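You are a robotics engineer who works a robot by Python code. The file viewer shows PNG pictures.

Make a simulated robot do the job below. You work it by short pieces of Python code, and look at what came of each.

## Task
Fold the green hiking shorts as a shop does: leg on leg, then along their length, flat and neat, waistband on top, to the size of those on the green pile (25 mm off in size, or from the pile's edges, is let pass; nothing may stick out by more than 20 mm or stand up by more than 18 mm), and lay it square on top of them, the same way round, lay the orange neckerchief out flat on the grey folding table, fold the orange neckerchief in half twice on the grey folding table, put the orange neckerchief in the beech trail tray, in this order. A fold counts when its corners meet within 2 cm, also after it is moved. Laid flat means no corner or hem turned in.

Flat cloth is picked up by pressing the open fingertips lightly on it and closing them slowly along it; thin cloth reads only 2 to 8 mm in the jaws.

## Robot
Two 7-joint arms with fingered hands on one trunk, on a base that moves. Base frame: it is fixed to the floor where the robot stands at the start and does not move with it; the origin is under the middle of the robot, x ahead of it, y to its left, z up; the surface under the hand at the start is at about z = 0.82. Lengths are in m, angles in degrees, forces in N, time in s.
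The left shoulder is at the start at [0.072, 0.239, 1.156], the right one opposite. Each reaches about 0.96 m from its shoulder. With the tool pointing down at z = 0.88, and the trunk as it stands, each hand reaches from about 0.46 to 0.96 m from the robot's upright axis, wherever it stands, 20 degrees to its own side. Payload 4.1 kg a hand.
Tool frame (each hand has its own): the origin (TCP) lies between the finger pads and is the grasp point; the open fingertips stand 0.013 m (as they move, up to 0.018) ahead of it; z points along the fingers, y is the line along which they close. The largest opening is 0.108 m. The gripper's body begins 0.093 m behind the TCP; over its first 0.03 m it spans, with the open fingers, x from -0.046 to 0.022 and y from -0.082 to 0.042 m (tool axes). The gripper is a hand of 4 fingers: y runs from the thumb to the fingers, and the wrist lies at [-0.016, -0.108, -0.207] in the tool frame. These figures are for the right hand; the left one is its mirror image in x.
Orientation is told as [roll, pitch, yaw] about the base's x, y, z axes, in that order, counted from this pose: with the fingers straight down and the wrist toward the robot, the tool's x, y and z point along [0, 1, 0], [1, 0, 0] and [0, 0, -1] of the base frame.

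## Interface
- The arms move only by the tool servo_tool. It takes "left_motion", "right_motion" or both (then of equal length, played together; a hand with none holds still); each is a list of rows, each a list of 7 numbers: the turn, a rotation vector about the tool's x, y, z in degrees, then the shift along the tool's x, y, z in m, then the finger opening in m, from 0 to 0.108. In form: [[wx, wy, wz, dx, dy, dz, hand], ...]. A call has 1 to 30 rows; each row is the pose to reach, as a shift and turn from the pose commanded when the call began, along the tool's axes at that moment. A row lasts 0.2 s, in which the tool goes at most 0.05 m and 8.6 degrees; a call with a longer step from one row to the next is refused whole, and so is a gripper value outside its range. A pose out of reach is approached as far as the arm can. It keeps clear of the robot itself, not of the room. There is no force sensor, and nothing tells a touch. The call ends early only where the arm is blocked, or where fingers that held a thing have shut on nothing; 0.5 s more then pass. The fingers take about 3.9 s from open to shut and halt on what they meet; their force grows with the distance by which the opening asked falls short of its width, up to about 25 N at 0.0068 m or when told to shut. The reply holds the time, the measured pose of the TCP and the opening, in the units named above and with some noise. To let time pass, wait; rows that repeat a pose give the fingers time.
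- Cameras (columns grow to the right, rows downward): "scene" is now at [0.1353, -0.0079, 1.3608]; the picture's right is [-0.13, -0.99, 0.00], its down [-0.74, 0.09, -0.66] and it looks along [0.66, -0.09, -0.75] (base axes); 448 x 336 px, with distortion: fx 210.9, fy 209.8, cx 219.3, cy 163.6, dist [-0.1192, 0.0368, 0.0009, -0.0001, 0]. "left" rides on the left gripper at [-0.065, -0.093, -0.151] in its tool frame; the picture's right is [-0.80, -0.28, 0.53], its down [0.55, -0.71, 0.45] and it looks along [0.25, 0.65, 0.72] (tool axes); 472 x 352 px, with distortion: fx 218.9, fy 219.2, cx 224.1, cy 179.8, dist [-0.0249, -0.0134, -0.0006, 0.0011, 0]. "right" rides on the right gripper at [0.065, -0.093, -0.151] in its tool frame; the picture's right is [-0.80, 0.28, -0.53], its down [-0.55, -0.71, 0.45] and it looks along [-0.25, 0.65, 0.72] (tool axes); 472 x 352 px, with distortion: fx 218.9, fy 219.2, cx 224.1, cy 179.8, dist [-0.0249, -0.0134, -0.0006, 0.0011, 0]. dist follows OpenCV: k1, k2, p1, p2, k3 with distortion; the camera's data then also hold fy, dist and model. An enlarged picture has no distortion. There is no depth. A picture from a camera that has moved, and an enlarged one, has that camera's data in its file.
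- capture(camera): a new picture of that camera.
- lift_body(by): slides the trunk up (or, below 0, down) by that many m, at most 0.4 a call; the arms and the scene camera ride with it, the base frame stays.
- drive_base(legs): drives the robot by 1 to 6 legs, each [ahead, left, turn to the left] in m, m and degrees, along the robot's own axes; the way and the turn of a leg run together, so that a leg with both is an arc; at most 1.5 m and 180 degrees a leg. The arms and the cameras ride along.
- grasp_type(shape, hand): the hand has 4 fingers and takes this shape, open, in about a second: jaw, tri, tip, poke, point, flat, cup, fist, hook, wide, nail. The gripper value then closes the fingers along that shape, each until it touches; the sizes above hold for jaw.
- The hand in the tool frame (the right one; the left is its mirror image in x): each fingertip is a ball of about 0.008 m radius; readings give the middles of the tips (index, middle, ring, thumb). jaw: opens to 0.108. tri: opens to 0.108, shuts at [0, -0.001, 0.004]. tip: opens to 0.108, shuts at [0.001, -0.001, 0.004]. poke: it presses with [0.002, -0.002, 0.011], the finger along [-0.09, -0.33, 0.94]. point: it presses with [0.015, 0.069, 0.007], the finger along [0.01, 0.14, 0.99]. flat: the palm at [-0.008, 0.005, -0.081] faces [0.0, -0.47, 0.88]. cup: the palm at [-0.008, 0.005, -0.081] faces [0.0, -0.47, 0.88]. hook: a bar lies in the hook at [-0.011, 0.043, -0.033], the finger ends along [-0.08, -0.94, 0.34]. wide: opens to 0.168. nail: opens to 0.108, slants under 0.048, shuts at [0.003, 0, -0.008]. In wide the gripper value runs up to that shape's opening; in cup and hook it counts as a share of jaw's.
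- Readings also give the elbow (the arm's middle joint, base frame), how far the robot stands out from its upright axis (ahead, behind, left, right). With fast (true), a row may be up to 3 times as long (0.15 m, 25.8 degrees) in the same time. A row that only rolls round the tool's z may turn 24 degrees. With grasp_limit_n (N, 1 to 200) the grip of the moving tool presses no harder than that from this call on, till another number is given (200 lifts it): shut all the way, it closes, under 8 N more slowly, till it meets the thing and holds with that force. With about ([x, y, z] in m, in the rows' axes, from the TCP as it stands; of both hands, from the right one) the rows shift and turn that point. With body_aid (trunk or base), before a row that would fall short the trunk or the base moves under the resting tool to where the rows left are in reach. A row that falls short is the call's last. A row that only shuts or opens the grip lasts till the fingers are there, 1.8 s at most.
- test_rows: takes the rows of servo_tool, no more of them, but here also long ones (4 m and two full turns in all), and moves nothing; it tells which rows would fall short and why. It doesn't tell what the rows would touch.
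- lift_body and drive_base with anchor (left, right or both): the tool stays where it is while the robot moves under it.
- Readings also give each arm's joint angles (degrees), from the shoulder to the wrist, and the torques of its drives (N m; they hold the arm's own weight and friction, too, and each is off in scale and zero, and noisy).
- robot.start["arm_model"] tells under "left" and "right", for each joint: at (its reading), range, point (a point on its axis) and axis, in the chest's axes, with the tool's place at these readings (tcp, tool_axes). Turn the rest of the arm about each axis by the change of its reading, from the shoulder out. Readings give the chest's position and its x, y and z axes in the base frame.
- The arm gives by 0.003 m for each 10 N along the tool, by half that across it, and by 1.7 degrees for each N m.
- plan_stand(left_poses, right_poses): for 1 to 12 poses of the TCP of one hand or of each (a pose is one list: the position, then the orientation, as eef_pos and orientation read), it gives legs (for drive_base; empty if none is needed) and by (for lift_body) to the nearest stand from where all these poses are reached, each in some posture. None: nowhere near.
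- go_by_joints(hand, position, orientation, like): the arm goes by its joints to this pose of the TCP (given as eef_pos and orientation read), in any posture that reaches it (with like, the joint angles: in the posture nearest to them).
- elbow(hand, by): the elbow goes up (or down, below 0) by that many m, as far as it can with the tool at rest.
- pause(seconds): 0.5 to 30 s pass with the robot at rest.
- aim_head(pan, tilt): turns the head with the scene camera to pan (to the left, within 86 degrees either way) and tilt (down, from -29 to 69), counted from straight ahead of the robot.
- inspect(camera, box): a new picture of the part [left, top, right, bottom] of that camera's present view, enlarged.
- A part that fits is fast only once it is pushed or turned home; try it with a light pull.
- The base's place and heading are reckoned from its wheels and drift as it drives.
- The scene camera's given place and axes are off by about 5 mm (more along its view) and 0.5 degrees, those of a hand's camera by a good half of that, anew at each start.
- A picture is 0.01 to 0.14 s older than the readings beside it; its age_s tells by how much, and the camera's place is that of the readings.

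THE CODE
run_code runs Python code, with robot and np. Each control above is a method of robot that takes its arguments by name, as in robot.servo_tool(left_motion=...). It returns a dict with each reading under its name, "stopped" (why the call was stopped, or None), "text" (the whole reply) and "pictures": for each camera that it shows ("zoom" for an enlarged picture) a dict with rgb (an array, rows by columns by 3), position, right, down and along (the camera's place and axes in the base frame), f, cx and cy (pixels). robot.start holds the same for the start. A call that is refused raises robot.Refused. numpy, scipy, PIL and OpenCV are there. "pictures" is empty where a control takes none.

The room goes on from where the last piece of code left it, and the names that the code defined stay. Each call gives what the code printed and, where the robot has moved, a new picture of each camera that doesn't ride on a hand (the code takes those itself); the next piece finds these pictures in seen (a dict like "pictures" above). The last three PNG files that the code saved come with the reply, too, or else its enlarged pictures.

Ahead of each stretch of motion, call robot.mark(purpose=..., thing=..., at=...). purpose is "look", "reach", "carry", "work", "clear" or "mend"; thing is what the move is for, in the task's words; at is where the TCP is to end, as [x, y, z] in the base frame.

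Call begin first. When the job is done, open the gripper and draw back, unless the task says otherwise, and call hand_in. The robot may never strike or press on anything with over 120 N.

Request:
begin()

```text
The code runs in /workdir/runs/start0.
clock: 0.0
left_eef_pos: [0.4946, 0.4592, 1.121]
left_orientation: [0.0, 0.1, 0.0]
left_width: 0.1076
left_shape: jaw
left_fingertips: [[-0.0084, 0.0611, 0.0039], [0.0104, 0.0615, 0.0039], [0.0278, 0.062, -0.0005], [0.0075, -0.061, 0.0026]]
left_joint angles: [5.3, 91.6, 22.8, 129.6, 84.4, -82.7, 42.1]
left_joint torques: [10.26, 17.83, 9.35, -1.47, -1.26, 0.64, 0.06]
left_elbow: [0.109, 0.621, 1.182]
right_eef_pos: [0.6889, 0.0317, 1.1396]
right_orientation: [-0.1, 0.1, 0.0]
right_width: 0.1079
right_shape: jaw
right_fingertips: [[0.0091, 0.061, 0.0044], [-0.0105, 0.0617, 0.0038], [-0.0279, 0.0617, -0.0003], [-0.0065, -0.0609, 0.0017]]
right_joint angles: [99.5, 34.0, -60.9, 74.9, -113.2, 89.7, -120.5]
right_joint torques: [20.16, 9.97, 8.32, -2.31, 0.12, -0.44, 0.27]
right_elbow: [0.458, -0.289, 1.278]
trunk travel left (down, up): [-0.662, 0.278]
robot x, y, heading: [0.0028, 0.0013, -0.1]
stands out: [0.77, 0.29, 0.7, 0.36]
chest position: [0.0043, 0.0022, 1.1551]
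chest axes: [[1.0, 0.0, -0.0037], [0.0, 1.0, -0.0019], [0.0037, 0.0019, 1.0]]
head pan, tilt: [-7.4, 48.3]
at 0 s; pictures: scene
```

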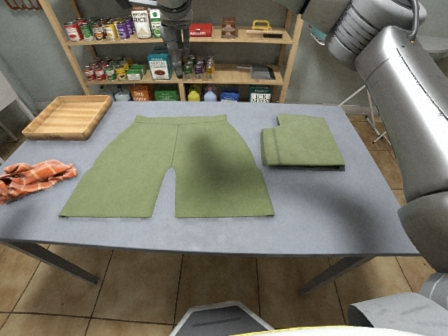

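```python
import pprint
s=robot.start
print({k:(v if k not in('pictures','text') else None) for k,v in s.items()})
p=s['pictures']['scene']; print({k:v for k,v in p.items() if k!='rgb'})
from PIL import Image
def save(p,name,scale=1):
    im=Image.fromarray(p['rgb']); 
    if scale!=1: im=im.resize((int(im.width*scale),int(im.height*scale)),Image.LANCZOS)
    im.save(name)
r=robot.capture(camera='scene'); P0=r['pictures']['scene']; save(P0,'a.png',3)
z1=robot.inspect(camera='scene',box=[40,90,290,240])['pictures']['zoom']; save(z1,'b.png')
z2=robot.inspect(camera='scene',box=[245,100,365,190])['pictures']['zoom']; save(z2,'c.png')
for z in (z1,z2): print({k:v for k,v in z.items() if k!='rgb'}, z['rgb'].shape)
```

```text
{'stopped': None, 'text': None, 'clock': 0.0, 'left_eef_pos': [0.4946, 0.4592, 1.121], 'left_orientation': [0.0, 0.1, 0.0], 'left_width': 0.1076, 'left_shape': 'jaw', 'left_fingertips': [[-0.0084, 0.0611, 0.0039], [0.0104, 0.0615, 0.0039], [0.0278, 0.062, -0.0005], [0.0075, -0.061, 0.0026]], 'left_joint angles': [5.3, 91.6, 22.8, 129.6, 84.4, -82.7, 42.1], 'left_joint torques': [10.26, 17.83, 9.35, -1.47, -1.26, 0.64, 0.06], 'left_elbow': [0.109, 0.621, 1.182], 'right_eef_pos': [0.6889, 0.0317, 1.1396], 'right_orientation': [-0.1, 0.1, 0.0], 'right_width': 0.1079, 'right_shape': 'jaw', 'right_fingertips': [[0.0091, 0.061, 0.0044], [-0.0105, 0.0617, 0.0038], [-0.0279, 0.0617, -0.0003], [-0.0065, -0.0609, 0.0017]], 'right_joint angles': [99.5, 34.0, -60.9, 74.9, -113.2, 89.7, -120.5], 'right_joint torques': [20.16, 9.97, 8.32, -2.31, 0.12, -0.44, 0.27], 'right_elbow': [0.458, -0.289, 1.278], 'trunk travel left (down, up)': [-0.662, 0.278], 'robot x, y, heading': [0.0028, 0.0013, -0.1], 'stands out': [0.77, 0.29, 0.7, 0.36], 'chest position': [0.0043, 0.0022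, 1.1551], 'chest axes': [[1.0, 0.0, -0.0037], [0.0, 1.0, -0.0019], [0.0037, 0.0019, 1.0]], 'head pan, tilt': [-7.4, 48.3], 'pictures': None, 'arm_model': {'left': {'at': [5.3, 91.63, 22.83, 129.65, 84.43, -82.66, 42.1], 'range': [[-66.0, 170.0], [-23.0, 147.0], [-147.0, 147.0], [2.0, 144.0], [-164.0, 164.0], [-115.0, 115.0], [-172.0, 172.0]], 'point': [[0.0657, 0.1635, 0.0009], [0.0677, 0.237, 0.0011], [0.0705, 0.3518, 0.0047], [0.1049, 0.6185, 0.028], [0.1933, 0.5717, 0.0744], [0.3769, 0.4705, 0.1779], [0.4102, 0.4706, 0.1342]], 'axis': [[0.0011, -0.9548, -0.2973], [0.9954, -0.0275, 0.0919], [-0.0247, -0.9992, -0.0315], [0.4717, 0.0161, -0.8816], [-0.6629, 0.6657, -0.3425], [-0.5329, -0.7409, -0.4087], [-0.6062, -0.0026, 0.7953]], 'slides': [False, False, False, False, False, False, False], 'tcp': [0.4862, 0.455, -0.0285], 'tool_axes': [[-0.0003, 1.0, 0.003], [1.0, 0.0003, 0.0056], [0.0056, 0.003, -1.0]]}, 'right': {'at': [99.47, 33.95, -60.91, 74.92, -113.24, 89.68, -120.54], 'range': [[-66.0, 170.0], [-23.0, 147.0], [-147.0, 147.0], [2.0, 144.0], [-164.0, 164.0], [-115.0, 115.0], [-172.0, 172.0]], 'point': [[0.0657, -0.1678, 0.0002], [0.0871, -0.234, 0.0244], [0.1954, -0.2604, 0.0518], [0.4536, -0.2918, 0.1238], [0.524, -0.2157, 0.1614], [0.5708, 0.0106, 0.1962], [0.6042, 0.0108, 0.1525]], 'axis': [[-0.0011, -0.9559, 0.2937], [0.1681, -0.2897, -0.9422], [0.9436, -0.2294, 0.2389], [-0.2856, -0.1987, 0.9375], [0.4074, 0.8603, 0.3064], [-0.6844, 0.5098, -0.5213], [0.607, 0.0022, -0.7947]], 'slides': [False, False, False, False, False, False, False], 'tcp': [0.6804, 0.0274, -0.01], 'tool_axes': [[0.0002, 1.0, 0.0029], [1.0, -0.0002, 0.0065], [0.0065, 0.0029, -1.0]]}}}
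{'position': array([ 0.1353, -0.0079,  1.3608]), 'right': array([-0.1289, -0.9917,  0.0024]), 'down': array([-0.7423,  0.0949, -0.6633]), 'along': array([ 0.6575, -0.0872, -0.7484]), 'f': 210.9, 'cx': 219.3, 'cy': 163.6, 'fy': 209.8, 'dist': array([-1.192e-01,  3.680e-02,  9.000e-04, -1.000e-04,  0.000e+00]), 'model': 'radial', 'age_s': 0.085}
{'position': array([ 0.1353, -0.0079,  1.3608]), 'right': array([-0.1289, -0.9917,  0.0024]), 'down': array([-0.7423,  0.0949, -0.6633]), 'along': array([ 0.6575, -0.0872, -0.7484]), 'f': 352.2, 'cx': 326.5, 'cy': 164.2, 'age_s': 0.085} (333, 448, 3)
{'position': array([ 0.1353, -0.0079,  1.3608]), 'right': array([-0.1289, -0.9917,  0.0024]), 'down': array([-0.7423,  0.0949, -0.6633]), 'along': array([ 0.6575, -0.0872, -0.7484]), 'f': 728.6, 'cx': -89.1, 'cy': 235.9, 'age_s': 0.085} (333, 448, 3)
at 0 s; pictures: a.png, b.png, c.png
```

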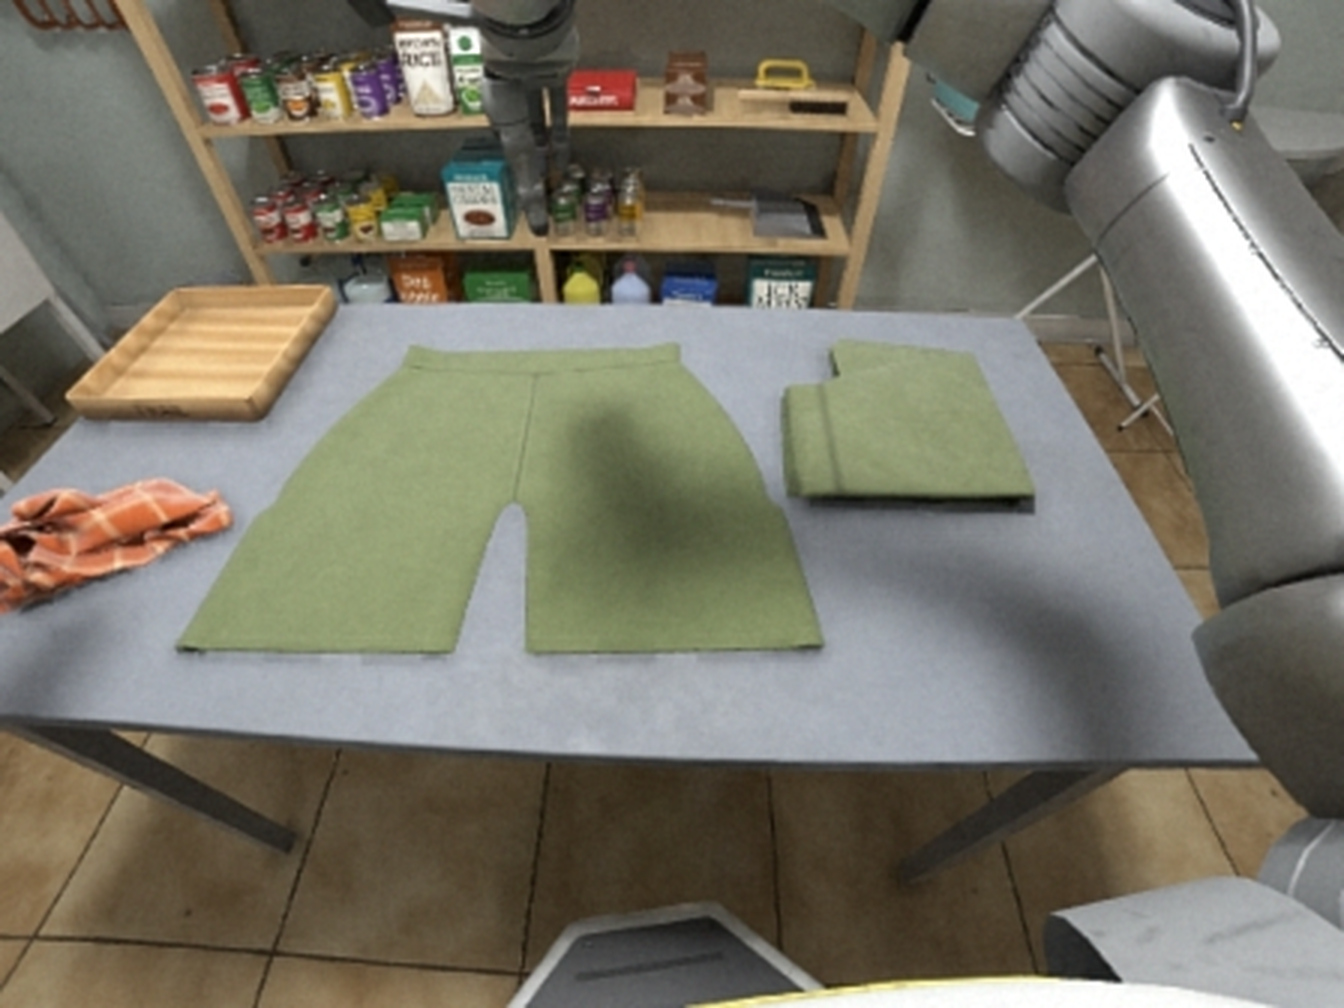

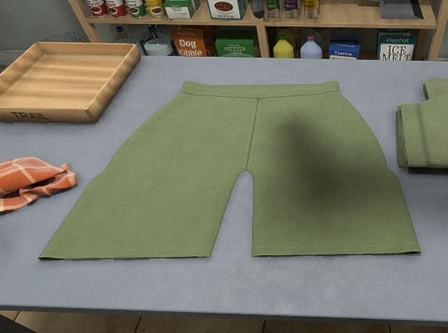

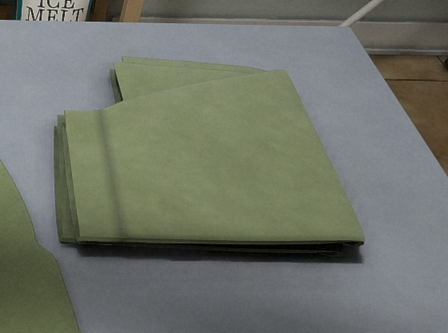

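```python
import cv2
from PIL import ImageDraw
def proj(p,X):
    X=np.asarray(X,float); d=X-np.asarray(p['position'])
    z=d@np.asarray(p['along']); x=d@np.asarray(p['right'])/z; y=d@np.asarray(p['down'])/z
    if p.get('dist') is not None:
        k1,k2,p1,p2,k3=p['dist']; r2=x*x+y*y; f=1+k1*r2+k2*r2**2+k3*r2**3
        x,y=x*f+2*p1*x*y+p2*(r2+2*x*x), y*f+p1*(r2+2*y*y)+2*p2*x*y
        bad=(r2>3.0)
        x=np.where(bad,1e3,x)
    u=p['f']*x+p['cx']; v=p.get('fy',p['f'])*y+p['cy']
    u=np.where(z>0.01,u,-1e4)
    return np.stack([u,v],-1)
def ray(p,uv):
    if p.get('dist') is not None:
        K=np.array([[p['f'],0,p['cx']],[0,p.get('fy',p['f']),p['cy']],[0,0,1]])
        x,y=cv2.undistortPointsIter(np.array([[uv]],float),K,np.array(p['dist']),None,None,(3,50,1e-8))[0,0]
    else:
        x=(uv[0]-p['cx'])/p['f']; y=(uv[1]-p['cy'])/p['f']
    d=np.array(p['along'])+x*np.array(p['right'])+y*np.array(p['down']); return d/np.linalg.norm(d)
def onz(p,uv,z=0.82):
    d=ray(p,uv); o=np.array(p['position']); return o+d*(z-o[2])/d[2]
def tri(obs):
    A=np.zeros((3,3)); b=np.zeros(3)
    for p,uv in obs:
        d=ray(p,uv); M=np.eye(3)-np.outer(d,d); A+=M; b+=M@np.array(p['position'])
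    X=np.linalg.solve(A,b)
    return X,[np.round(proj(p,X)-uv,1) for p,uv in obs]
def ortho(ps,xr,yr,z=0.82,res=0.001,name=None,grid=0.05,marks=()):
    if isinstance(ps,dict): ps=[ps]
    xs=np.arange(xr[1],xr[0],-res); ys=np.arange(yr[1],yr[0],-res)
    X=np.stack([*np.meshgrid(xs,ys,indexing='ij'),np.full((len(xs),len(ys)),z)],-1)
    out=np.zeros((len(xs),len(ys),3),np.uint8)
    for p in ps:
        uv=proj(p,X).astype(np.float32); h,w=p['rgb'].shape[:2]
        m=(uv[...,0]>=0)&(uv[...,0]<=w-1)&(uv[...,1]>=0)&(uv[...,1]<=h-1)
        im=cv2.remap(p['rgb'],uv[...,0],uv[...,1],cv2.INTER_CUBIC); out[m]=im[m]
    if name:
        im=Image.fromarray(out); d=ImageDraw.Draw(im,'RGBA')
        if grid:
            for x in np.arange(np.ceil(xr[0]/grid)*grid,xr[1],grid):
                r=(xr[1]-x)/res; d.line([(0,r),(im.width,r)],fill=(255,255,255,60)); d.text((2,r-11),'%.2f'%x,fill=(255,255,0,255))
            for y in np.arange(np.ceil(yr[0]/grid)*grid,yr[1],grid):
                c=(yr[1]-y)/res; d.line([(c,0),(c,im.height)],fill=(255,255,255,60)); d.text((c+2,2),'%.2f'%y,fill=(255,255,0,255))
        for m in marks:
            r=(xr[1]-m[0])/res; c=(yr[1]-m[1])/res; d.ellipse([c-3,r-3,c+3,r+3],outline=(255,0,0,255))
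        im.save(name)
    return out
def zoom(box,cam='scene'): return robot.inspect(camera=cam,box=list(box))['pictures']['zoom']
def cap(cam): return robot.capture(camera=cam)['pictures'][cam]
def tiles(x0,y0,x1,y1,w=100,cam='scene'):
    h=int(w*0.75); out=[]
    nx=int(np.ceil((x1-x0-w)/(w*0.85)))+1; ny=int(np.ceil((y1-y0-h)/(h*0.85)))+1
    for y in np.linspace(y0,max(y0,y1-h),max(ny,1)):
        for x in np.linspace(x0,max(x0,x1-w),max(nx,1)):
            out.append(zoom([int(x),int(y),int(x)+w,int(y)+h],cam))
    return out
T0=tiles(0,90,420,260)
ortho([P0]+T0,(0.3,1.15),(-0.65,0.85),name='a.png',res=0.001)
L0=cap('left'); R0=cap('right'); save(L0,'b.png',2); save(R0,'c.png',2)
```

```text
at 0 s; pictures: a.png, b.png, c.png
```

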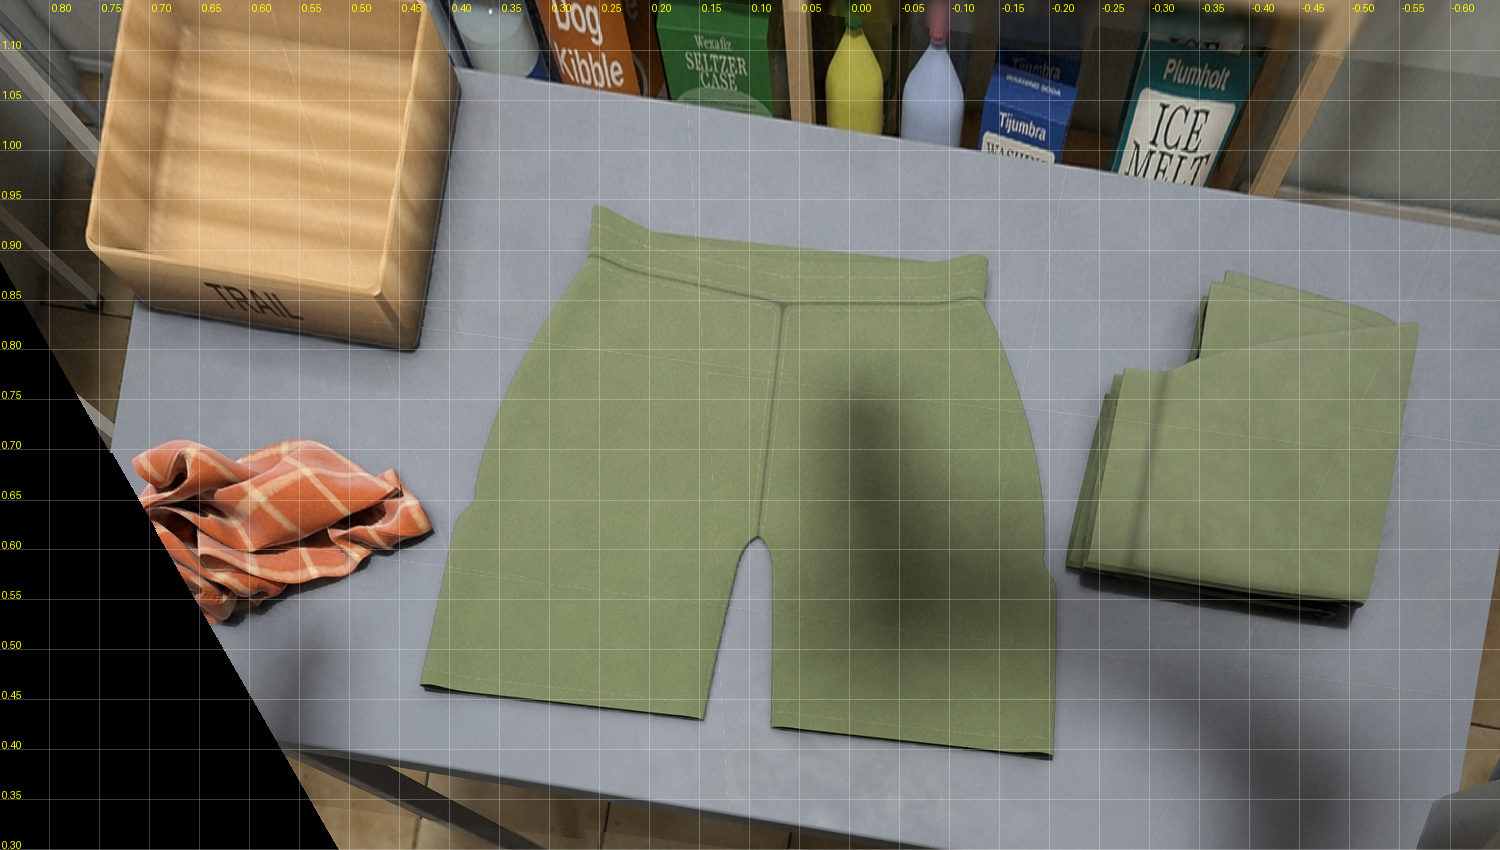

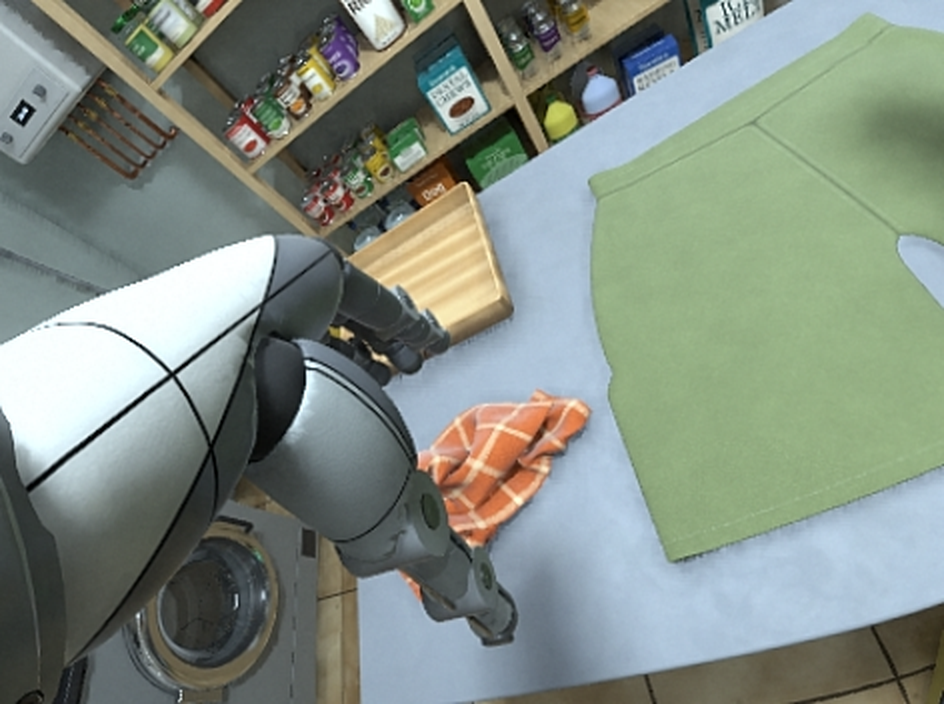

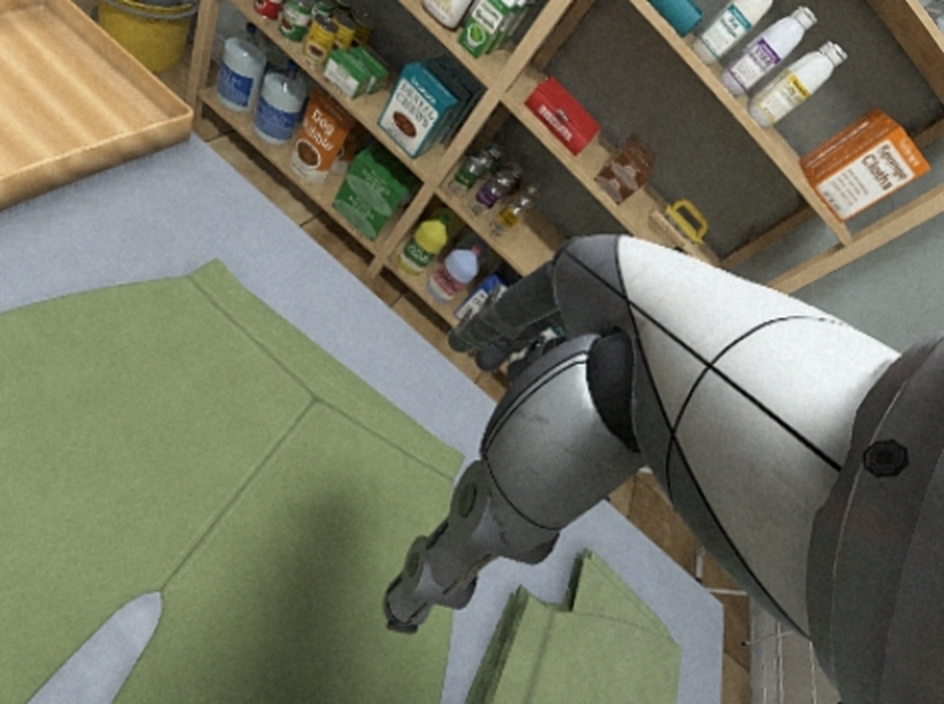

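```python
def zat(X,cam,p,w=60):
    u,v=proj(p,X); h=w*0.75; H,W=p['rgb'].shape[:2]
    x0=int(np.clip(u-w/2,0,W-w)); y0=int(np.clip(v-h/2,0,H-h))
    return zoom([x0,y0,x0+int(w),y0+int(h)],cam)
def sheet(ps,name,cols=3,scale=1,grid=True):
    w=max(p['rgb'].shape[1] for p in ps); h=max(p['rgb'].shape[0] for p in ps)
    rows=(len(ps)+cols-1)//cols
    im=Image.new('RGB',(int(w*scale)*cols,int(h*scale)*rows))
    for i,p in enumerate(ps):
        t=Image.fromarray(p['rgb']); t=t.resize((int(t.width*scale),int(t.height*scale)),Image.LANCZOS)
        d=ImageDraw.Draw(t,'RGBA')
        if grid:
            for x in range(0,w,50): d.line([(x*scale,0),(x*scale,6)],fill=(255,255,0,255)); d.text((x*scale+2,6),str(x),fill=(255,255,0,255))
            for y in range(50,h,50): d.line([(0,y*scale),(6,y*scale)],fill=(255,255,0,255)); d.text((8,y*scale-5),str(y),fill=(255,255,0,255))
        im.paste(t,((i%cols)*int(w*scale),(i//cols)*int(h*scale)))
    im.save(name)
Za=[zat(X,'scene',P0,50) for X in ([0.59,-0.24,0.82],[0.54,-0.50,0.82],[0.80,-0.32,0.82],[0.83,-0.52,0.82])]
sheet(Za,'a.png',2,1.6)
Zb=[zat([0.78,-0.33,0.82],'right',R0,110),zat([0.46,0.42,0.82],'scene',P0,50),zat([0.40,-0.19,0.82],'scene',P0,50),zat([0.89,-0.12,0.82],'scene',P0,50)]
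sheet(Zb,'b.png',2,1.6)
ortho([L0],(0.3,1.15),(-0.3,0.85),name='c.png',res=0.001)
```

```text
at 0 s; pictures: a.png, b.png, c.png
```

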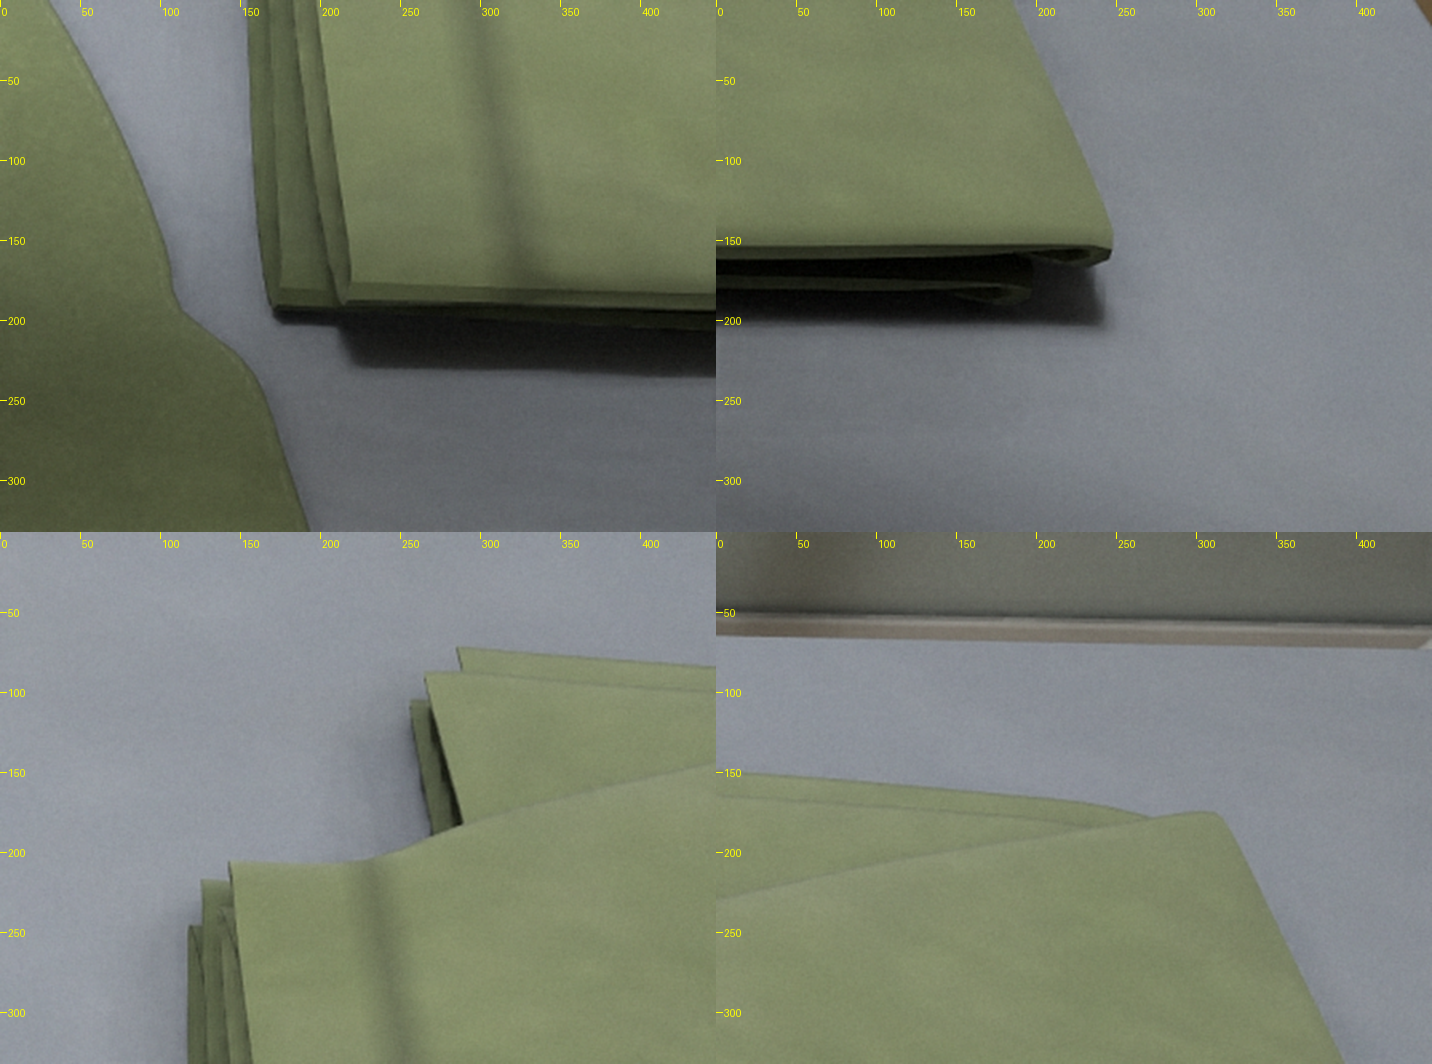

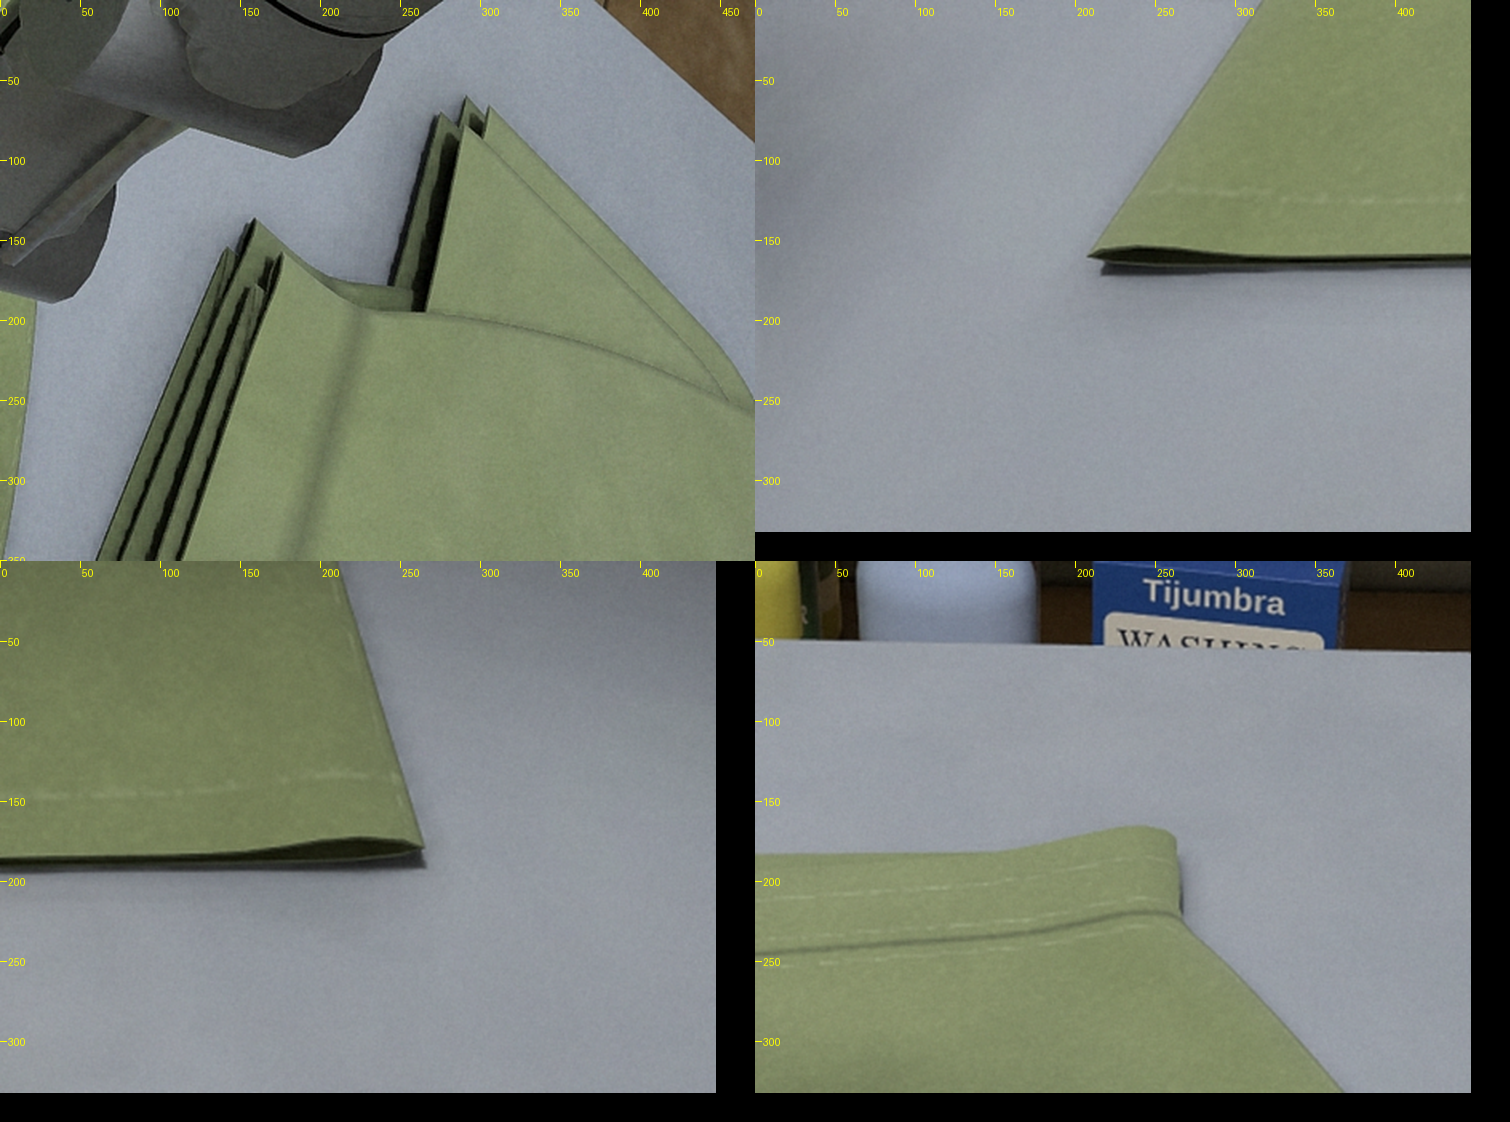

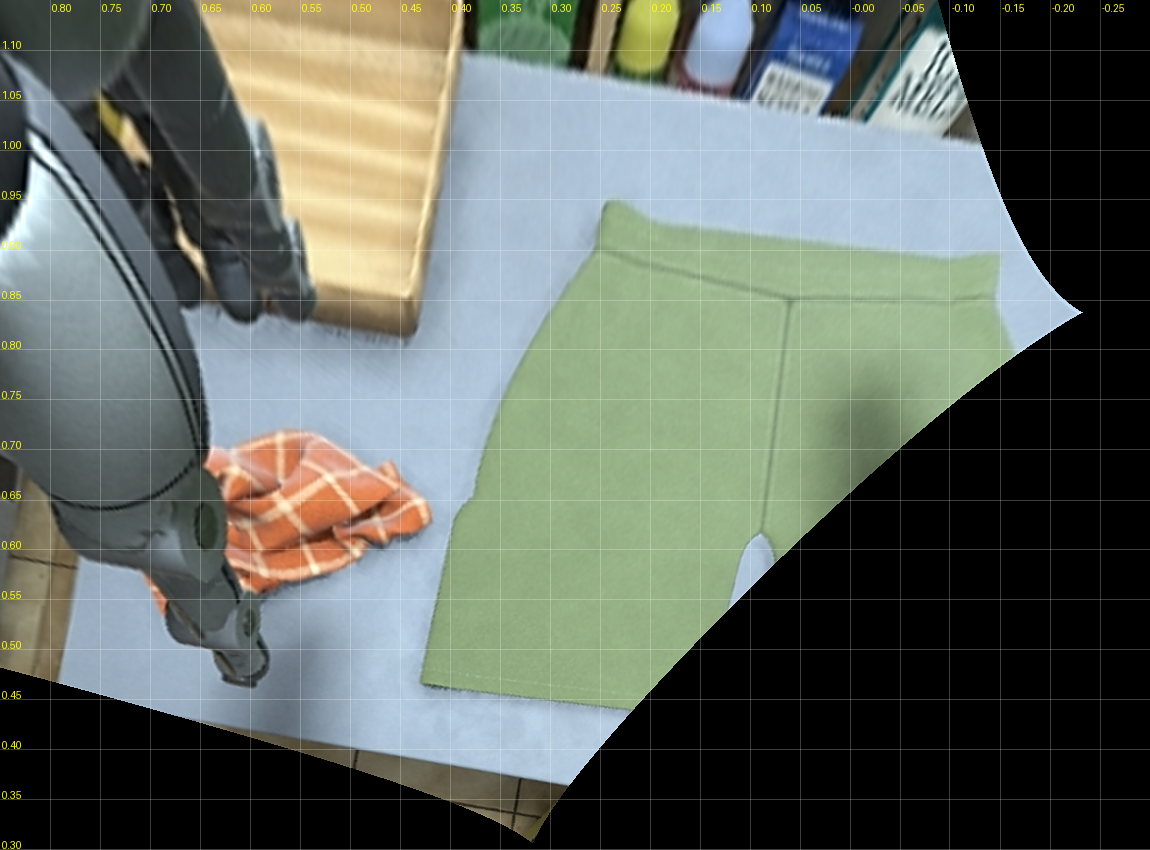

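```python
np.set_printoptions(precision=4,suppress=True,linewidth=150)
print('waist far top',tri([(Za[2],(143.7,206.4)),(Zb[0],(176.9,158.1))]))
print('hem top',tri([(Za[2],(265.6,88)),(Zb[0],(291,77.5))]))
print('hem 2',tri([(Za[2],(285.6,71.3)),(Zb[0],(306,65.6))]))
print('waist lower',tri([(Za[2],(126,217.5)),(Zb[0],(159,136))]))
Zc=[zat([0.612,0.092,0.82],c,p,60) for c,p in(('scene',P0),('left',L0),('right',R0))]+[zat([0.846,0.067,0.82],c,p,60) for c,p in(('scene',P0),('left',L0),('right',R0))]+[zat([0.93,0.25,0.82],c,p,60) for c,p in(('scene',P0),('left',L0),('right',R0))]
sheet(Zc,'a.png',3,1)
Zd=[zat([0.46,0.42,0.82],'left',L0,60),zat([0.83,-0.52,0.83],'right',R0,70),zat([0.9,-0.13,0.82],'left',L0,60)]
sheet(Zd,'b.png',3,1)
```

```text
waist far top (array([ 0.7646, -0.268 ,  0.8367]), [array([ 2.1, -2.1]), array([-2.2,  0.1])])
hem top (array([ 0.8506, -0.3542,  0.8344]), [array([ 2.7, -3.4]), array([-3. ,  0.3])])
hem 2 (array([ 0.8662, -0.37  ,  0.832 ]), [array([ 2.4, -3.1]), array([-2.7,  0.3])])
waist lower (array([ 0.7775, -0.2657,  0.82  ]), [array([ 1.7, -1.7]), array([-1.9,  0. ])])
at 0 s; pictures: a.png, b.png
```

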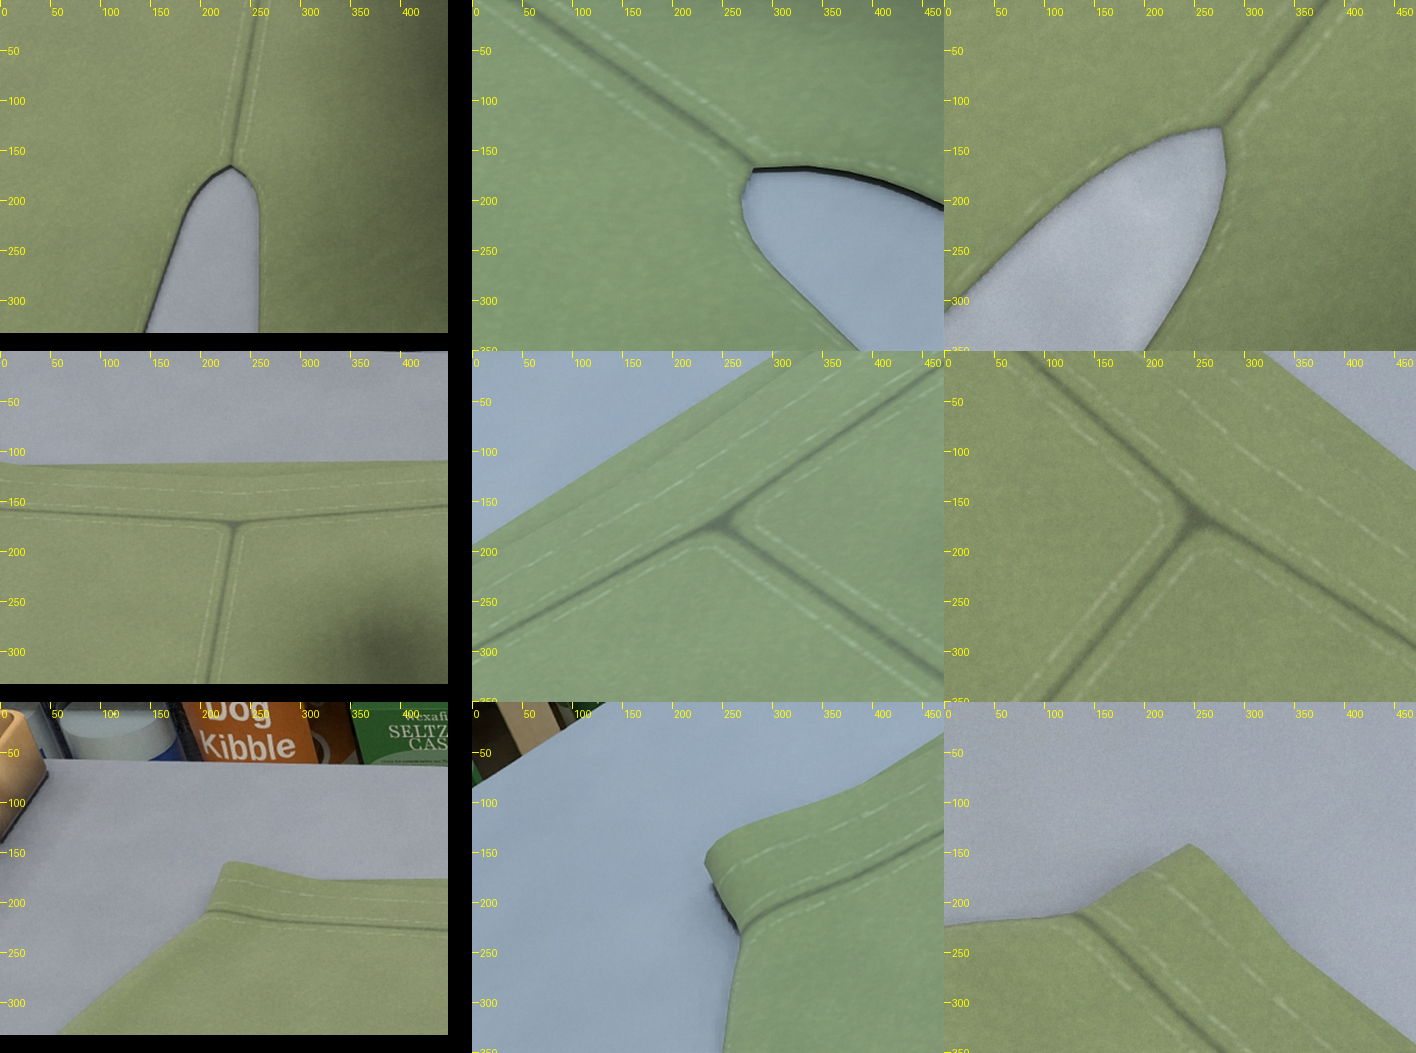

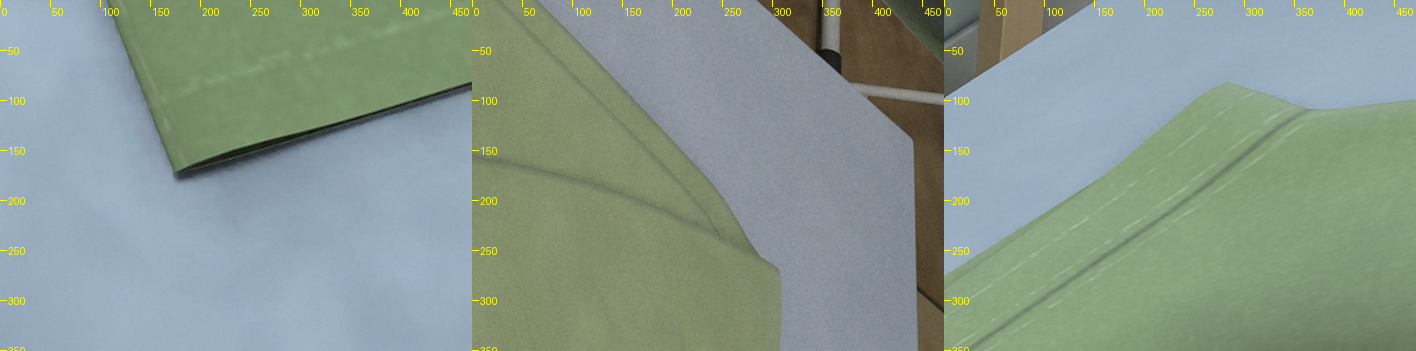

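```python
cr=[(Zc[0],(230.5,165)),(Zc[1],(281,169)),(Zc[2],(277,126))]
ws=[(Zc[3],(234,173.5)),(Zc[4],(247,173)),(Zc[5],(251,167))]
for o in (cr,ws):
    print(tri(o)); print(' SL',tri(o[:2])); print(' SR',tri([o[0],o[2]])); print(' LR',tri(o[1:]))
print('hemL',tri([(Zb[1],(208,160)),(Zd[0],(175,171))]))
print('fold far',tri([(Za[3],(313,175)),(Zd[1],(307,269))]))
print('table corner', onz(Zd[1],(441,139),0.816))
for zz in (0.835,0.84):
  print(zz,[onz(*a,zz) for a in ((Za[0],(219,178)),(Za[1],(247,150)),(Za[2],(143.7,206.4)),(Za[3],(313,175)),(Za[2],(285.6,71.3)))])
```

```text
(array([0.619 , 0.0918, 0.8172]), [array([ 1.9, -3.8]), array([-17.5,   4.6]), array([-3.7, 17.3])])
 SL (array([0.6148, 0.0917, 0.8208]), [array([ 0.5, -2.1]), array([0.4, 3.8])])
 SR (array([0.6226, 0.0936, 0.8105]), [array([ 0.5, -0. ]), array([-1.4, -0.4])])
 LR (array([0.6194, 0.0916, 0.8193]), [array([-16.5,  -1.4]), array([-1.4, 15.4])])
(array([0.8458, 0.0662, 0.8223]), [array([ 1. , -5.3]), array([-11.1,   5.8]), array([-1.9, 13.6])])
 SL (array([0.84  , 0.0663, 0.825 ]), [array([ 0.2, -2.9]), array([1. , 5.2])])
 SR (array([0.8558, 0.0678, 0.8111]), [array([ 0.9, -0.3]), array([-2.2, -0.6])])
 LR (array([0.8447, 0.0666, 0.8263]), [array([-10.1,  -2.1]), array([-0.6, 10.6])])
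hemL (array([0.4655, 0.4309, 0.8196]), [array([ 1.1, -1.1]), array([-0.2,  2.3])])
fold far (array([ 0.7992, -0.5469,  0.843 ]), [array([ 2.2, -2.7]), array([-3.6,  0.3])])
table corner [ 0.9174 -0.7123  0.816 ]
0.835 [array([ 0.5757, -0.2301,  0.835 ]), array([ 0.5378, -0.5013,  0.835 ]), array([ 0.7652, -0.2675,  0.835 ]), array([ 0.8072, -0.5529,  0.835 ]), array([ 0.8595, -0.3658,  0.835 ])]
0.84 [array([ 0.5715, -0.228 ,  0.84  ]), array([ 0.534 , -0.4966,  0.84  ]), array([ 0.7593, -0.265 ,  0.84  ]), array([ 0.8008, -0.5477,  0.84  ]), array([ 0.8526, -0.3624,  0.84  ])]
at 0 s; pictures: none, as the robot has not moved
```

```python
from scipy.spatial.transform import Rotation as Rot, Slerp
from scipy.optimize import least_squares
AM=robot.start['arm_model']
R0m=np.array([[0,1,0],[1,0,0],[0,0,-1]],float).T
def Rof(o): return Rot.from_euler('xyz',o,degrees=True).as_matrix()@R0m
def Oof(R): return Rot.from_matrix(R@R0m.T).as_euler('xyz',degrees=True)
def rodr(a,t):
    K=np.array([[0,-a[2],a[1]],[a[2],0,-a[0]],[-a[1],a[0],0]]); return np.eye(3)+np.sin(t)*K+(1-np.cos(t))*K@K
_AM={h:dict(p=np.array(AM[h]['point']),a=np.array([np.array(a)/np.linalg.norm(a) for a in AM[h]['axis']]),at=np.array(AM[h]['at']),rng=np.array(AM[h]['range'],float),tcp=np.array(AM[h]['tcp']),T=np.array(AM[h]['tool_axes']).T) for h in AM}
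def fk(h,q,jac=False):
    m=_AM[h]; R=np.eye(3); t=np.zeros(3); pts=[]; axs=[]
    for i in range(7):
        p=m['p'][i]; pts.append(R@p+t); axs.append(R@m['a'][i])
        Ri=rodr(m['a'][i],np.radians(q[i]-m['at'][i])); t=t+R@(p-Ri@p); R=R@Ri
    P=R@m['tcp']+t
    if jac:
        axs=np.array(axs); J=np.vstack([np.cross(axs,P-np.array(pts)).T,axs.T]); return P,R@m['T'],np.array(pts),J
    return P,R@m['T'],np.array(pts)
def ik(h,P,R,q0,it=60,marg=4):
    q=np.array(q0,float); rng=_AM[h]['rng']
    for k in range(it):
        p,r,pts,J=fk(h,q,True)
        e=np.r_[P-p,0.25*Rot.from_matrix(R@r.T).as_rotvec()]; J=J.copy(); J[3:]*=0.25
        if np.linalg.norm(e)<3e-4: break
        free=np.ones(7,bool)
        for _ in range(3):
            Jf=J*free; dq=np.degrees(Jf.T@np.linalg.solve(Jf@Jf.T+4e-4*np.eye(6),e))
            dq*=min(1,15/np.abs(dq).max()) if np.abs(dq).max()>0 else 1
            bad=((q+dq<rng[:,0]+marg)|(q+dq>rng[:,1]-marg))&free
            if not bad.any(): break
            free&=~bad
        q=np.clip(q+dq,rng[:,0]+marg,rng[:,1]-marg)
    return q,np.linalg.norm(e),pts
def tochest(P,R,base):  # base=(x,y,heading,chest z)
    B=Rot.from_euler('z',base[2],degrees=True).as_matrix()
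    return B.T@(np.array(P)-np.array([base[0],base[1],base[3]]))-np.array([0.005,0.002,-0.005]),B.T@R
for h in ('left','right'):
    p,r,pts=fk(h,AM[h]['at']); print(h,p,pts)
    print(np.linalg.norm(pts[3]-pts[1]),np.linalg.norm(pts[5]-pts[3]))
for LH,RH in ( ([[0.90,0.24,0.83,0,0,-96],[0.87,-0.13,0.85,0,0,-96]],[[0.48,0.42,0.83,0,0,84],[0.42,-0.19,0.85,0,0,84]]),
               ([[0.48,0.42,0.83,0,0,-96],[0.42,-0.19,0.85,0,0,-96]],[[0.90,0.24,0.83,0,0,84],[0.87,-0.13,0.85,0,0,84]])):
    for sl in (slice(0,2),slice(0,1),slice(1,2)):
        try:
            r=robot.plan_stand(left_poses=LH[sl],right_poses=RH[sl]); print(r['text'] if isinstance(r,dict) else r)
        except Exception as e: print(e)
```

```text
left [ 0.4862  0.455  -0.0285] [[0.0657 0.1635 0.0009]
 [0.0677 0.237  0.0011]
 [0.0705 0.3518 0.0047]
 [0.1049 0.6185 0.028 ]
 [0.1933 0.5717 0.0744]
 [0.3769 0.4705 0.1779]
 [0.4102 0.4706 0.1342]]
0.38425213076832776 0.3440319897916472
right [ 0.6804  0.0274 -0.01  ] [[ 0.0657 -0.1678  0.0002]
 [ 0.0871 -0.234   0.0244]
 [ 0.1954 -0.2604  0.0518]
 [ 0.4536 -0.2918  0.1238]
 [ 0.524  -0.2157  0.1614]
 [ 0.5708  0.0106  0.1962]
 [ 0.6042  0.0108  0.1525]]
0.38411385031003503 0.3323001053264955
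legs: [[0.225, 0.15, 0.0], [0.0, 0.0, -15.0]]
by: 0.0
legs: [[0.225, 0.15, 0.0], [0.0, 0.0, -15.0]]
by: 0.0
legs: [[0.15, -0.075, 0.0], [0.0, 0.0, -30.0]]
by: 0.0
legs: [[0.225, 0.15, 0.0]]
by: 0.0
legs: [[0.3, 0.15, 0.0]]
by: 0.0
legs: [[0.15, 0.0, 0.0], [0.0, 0.0, 15.0]]
by: -0.1
at 0 s; pictures: scene
```

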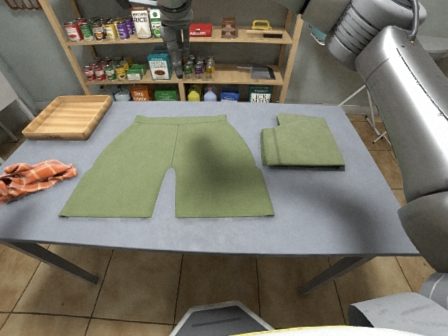

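```python
import time
def segd(a,b,c,d,n=8):
    s=np.linspace(0,1,n)[:,None]; A=a+(b-a)*s; B=c+(d-c)*s
    return np.min(np.linalg.norm(A[:,None]-B[None],axis=-1))
def caps(h,q):
    P,R,pts=fk(h,q); sx=1 if h=='right' else -1
    cam=P+R@np.array([0.065*sx,-0.093,-0.151]); palm=P+R@np.array([-0.012*sx,-0.01,-0.10])
    return [(pts[1],pts[3],0.06),(pts[3],pts[5],0.055),(pts[5],palm,0.05),(palm,P,0.04),(cam,cam,0.03)]
def bodyd(cs):
    m=9
    for i,(a,b,r) in enumerate(cs):
        s=np.linspace(0.5 if i==0 else 0,1,8)[:,None]; A=a+(b-a)*s
        d=np.linalg.norm(np.maximum(np.maximum(np.array([-0.12,-0.15,-0.6])-A,A-np.array([0.14,0.15,0.08])),0),axis=1)-r
        d2=np.linalg.norm(A-np.array([0.06,0,0.2]),axis=1)-0.11-r
        m=min(m,d.min(),d2.min())
    return m
def armd(c1,c2): return min(segd(a,b,c,d)-r-s for a,b,r in c1 for c,d,s in c2)
def Rl(yaw,lean=(0,0)):
    # lean: fingers point along +x by lean[0] deg, along +y by lean[1] deg (base axes)
    return Rot.from_rotvec(np.radians([lean[1],-lean[0],0])).as_matrix()@Rof([0,0,yaw])
seedsL=[AM['left']['at'],[60,60,0,90,90,-60,60],[99,34,61,75,113,-89,120],[30,40,-30,100,-60,60,0]]
rs=np.random.RandomState(0)
def sols(h,P,R,n=10):
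    out=[]; rng=_AM[h]['rng']
    for k in range(n):
        q0=AM[h]['at'] if k==0 else np.clip(np.array(AM[h]['at'])+rs.randn(7)*35,rng[:,0]+5,rng[:,1]-5)
        q,e,pts=ik(h,P,R,q0)
        if e<1e-3: out.append(q)
    return out
def edge_x(y): return 0.41+(y-0.55)*0.157
t=time.time()
for name,(wh,hh) in (('Lwaist',('left','right')),('Rwaist',('right','left'))):
  for hd in ((-45,-30,-15) if wh=='left' else (15,30,45)):
    for tag,W,H,ys in (('start',[0.895,0.235,0.825],[0.50,0.405,0.825],(0.2,0.3,0.4,0.5)),('end',[0.86,-0.115,0.84],[0.435,-0.18,0.84],(-0.4,-0.3,-0.2,-0.1,0,0.1,0.2))):
      if wh=='right' and tag=='start': ys=(0.0,0.1,0.2,0.3)
      line=[]
      for yb in ys:
        base=(edge_x(yb)-0.30,yb,hd,1.20)
        yw={'left':-96,'right':84}
        sw=sols(wh,*tochest(W,Rl(yw[wh],(15,0)),base),4); sh=sols(hh,*tochest(H,Rl(yw[hh]),base),4)
        best=max([min(armd(caps(wh,a),caps(hh,b)),bodyd(caps(wh,a)),bodyd(caps(hh,b))) for a in sw for b in sh],default=None)
        line.append('%.1f:%d/%d %s'%(yb,len(sw),len(sh),'-' if best is None else '%.3f'%best))
      print(name,hd,tag,' | '.join(line))
print(time.time()-t)
```

```text
Lwaist -45 start 0.2:4/0 - | 0.3:3/1 0.025 | 0.4:4/4 0.058 | 0.5:2/4 0.011
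Lwaist -45 end -0.4:4/0 - | -0.3:4/0 - | -0.2:4/1 0.004 | -0.1:3/4 0.030 | 0.0:4/4 0.031 | 0.1:4/4 0.118 | 0.2:3/4 0.076
Lwaist -30 start 0.2:4/0 - | 0.3:3/4 0.057 | 0.4:4/4 0.021 | 0.5:4/4 0.045
Lwaist -30 end -0.4:0/0 - | -0.3:4/3 0.003 | -0.2:2/4 0.008 | -0.1:4/4 0.036 | 0.0:3/4 0.058 | 0.1:4/4 0.135 | 0.2:3/0 -
Lwaist -15 start 0.2:3/1 0.005 | 0.3:2/3 0.031 | 0.4:3/4 0.060 | 0.5:0/4 -
Lwaist -15 end -0.4:0/1 - | -0.3:0/4 - | -0.2:3/4 0.046 | -0.1:3/3 0.124 | 0.0:4/4 0.108 | 0.1:0/3 - | 0.2:0/0 -
Rwaist 15 start 0.0:0/1 - | 0.1:0/2 - | 0.2:3/3 0.113 | 0.3:4/3 0.142
Rwaist 15 end -0.4:0/4 - | -0.3:0/1 - | -0.2:1/1 0.107 | -0.1:4/1 0.035 | 0.0:4/0 - | 0.1:4/1 -0.000 | 0.2:3/0 -
Rwaist 30 start 0.0:0/3 - | 0.1:4/4 0.128 | 0.2:4/2 0.113 | 0.3:4/1 0.078
Rwaist 30 end -0.4:0/2 - | -0.3:0/0 - | -0.2:3/2 0.055 | -0.1:3/1 0.040 | 0.0:4/0 - | 0.1:3/0 - | 0.2:2/0 -
Rwaist 45 start 0.0:2/2 0.086 | 0.1:4/2 0.090 | 0.2:4/2 0.075 | 0.3:4/2 0.049
Rwaist 45 end -0.4:0/4 - | -0.3:3/0 - | -0.2:2/2 0.021 | -0.1:2/0 - | 0.0:0/0 - | 0.1:0/0 - | 0.2:0/0 -
4.928935766220093
at 0 s; pictures: none, as the robot has not moved
```

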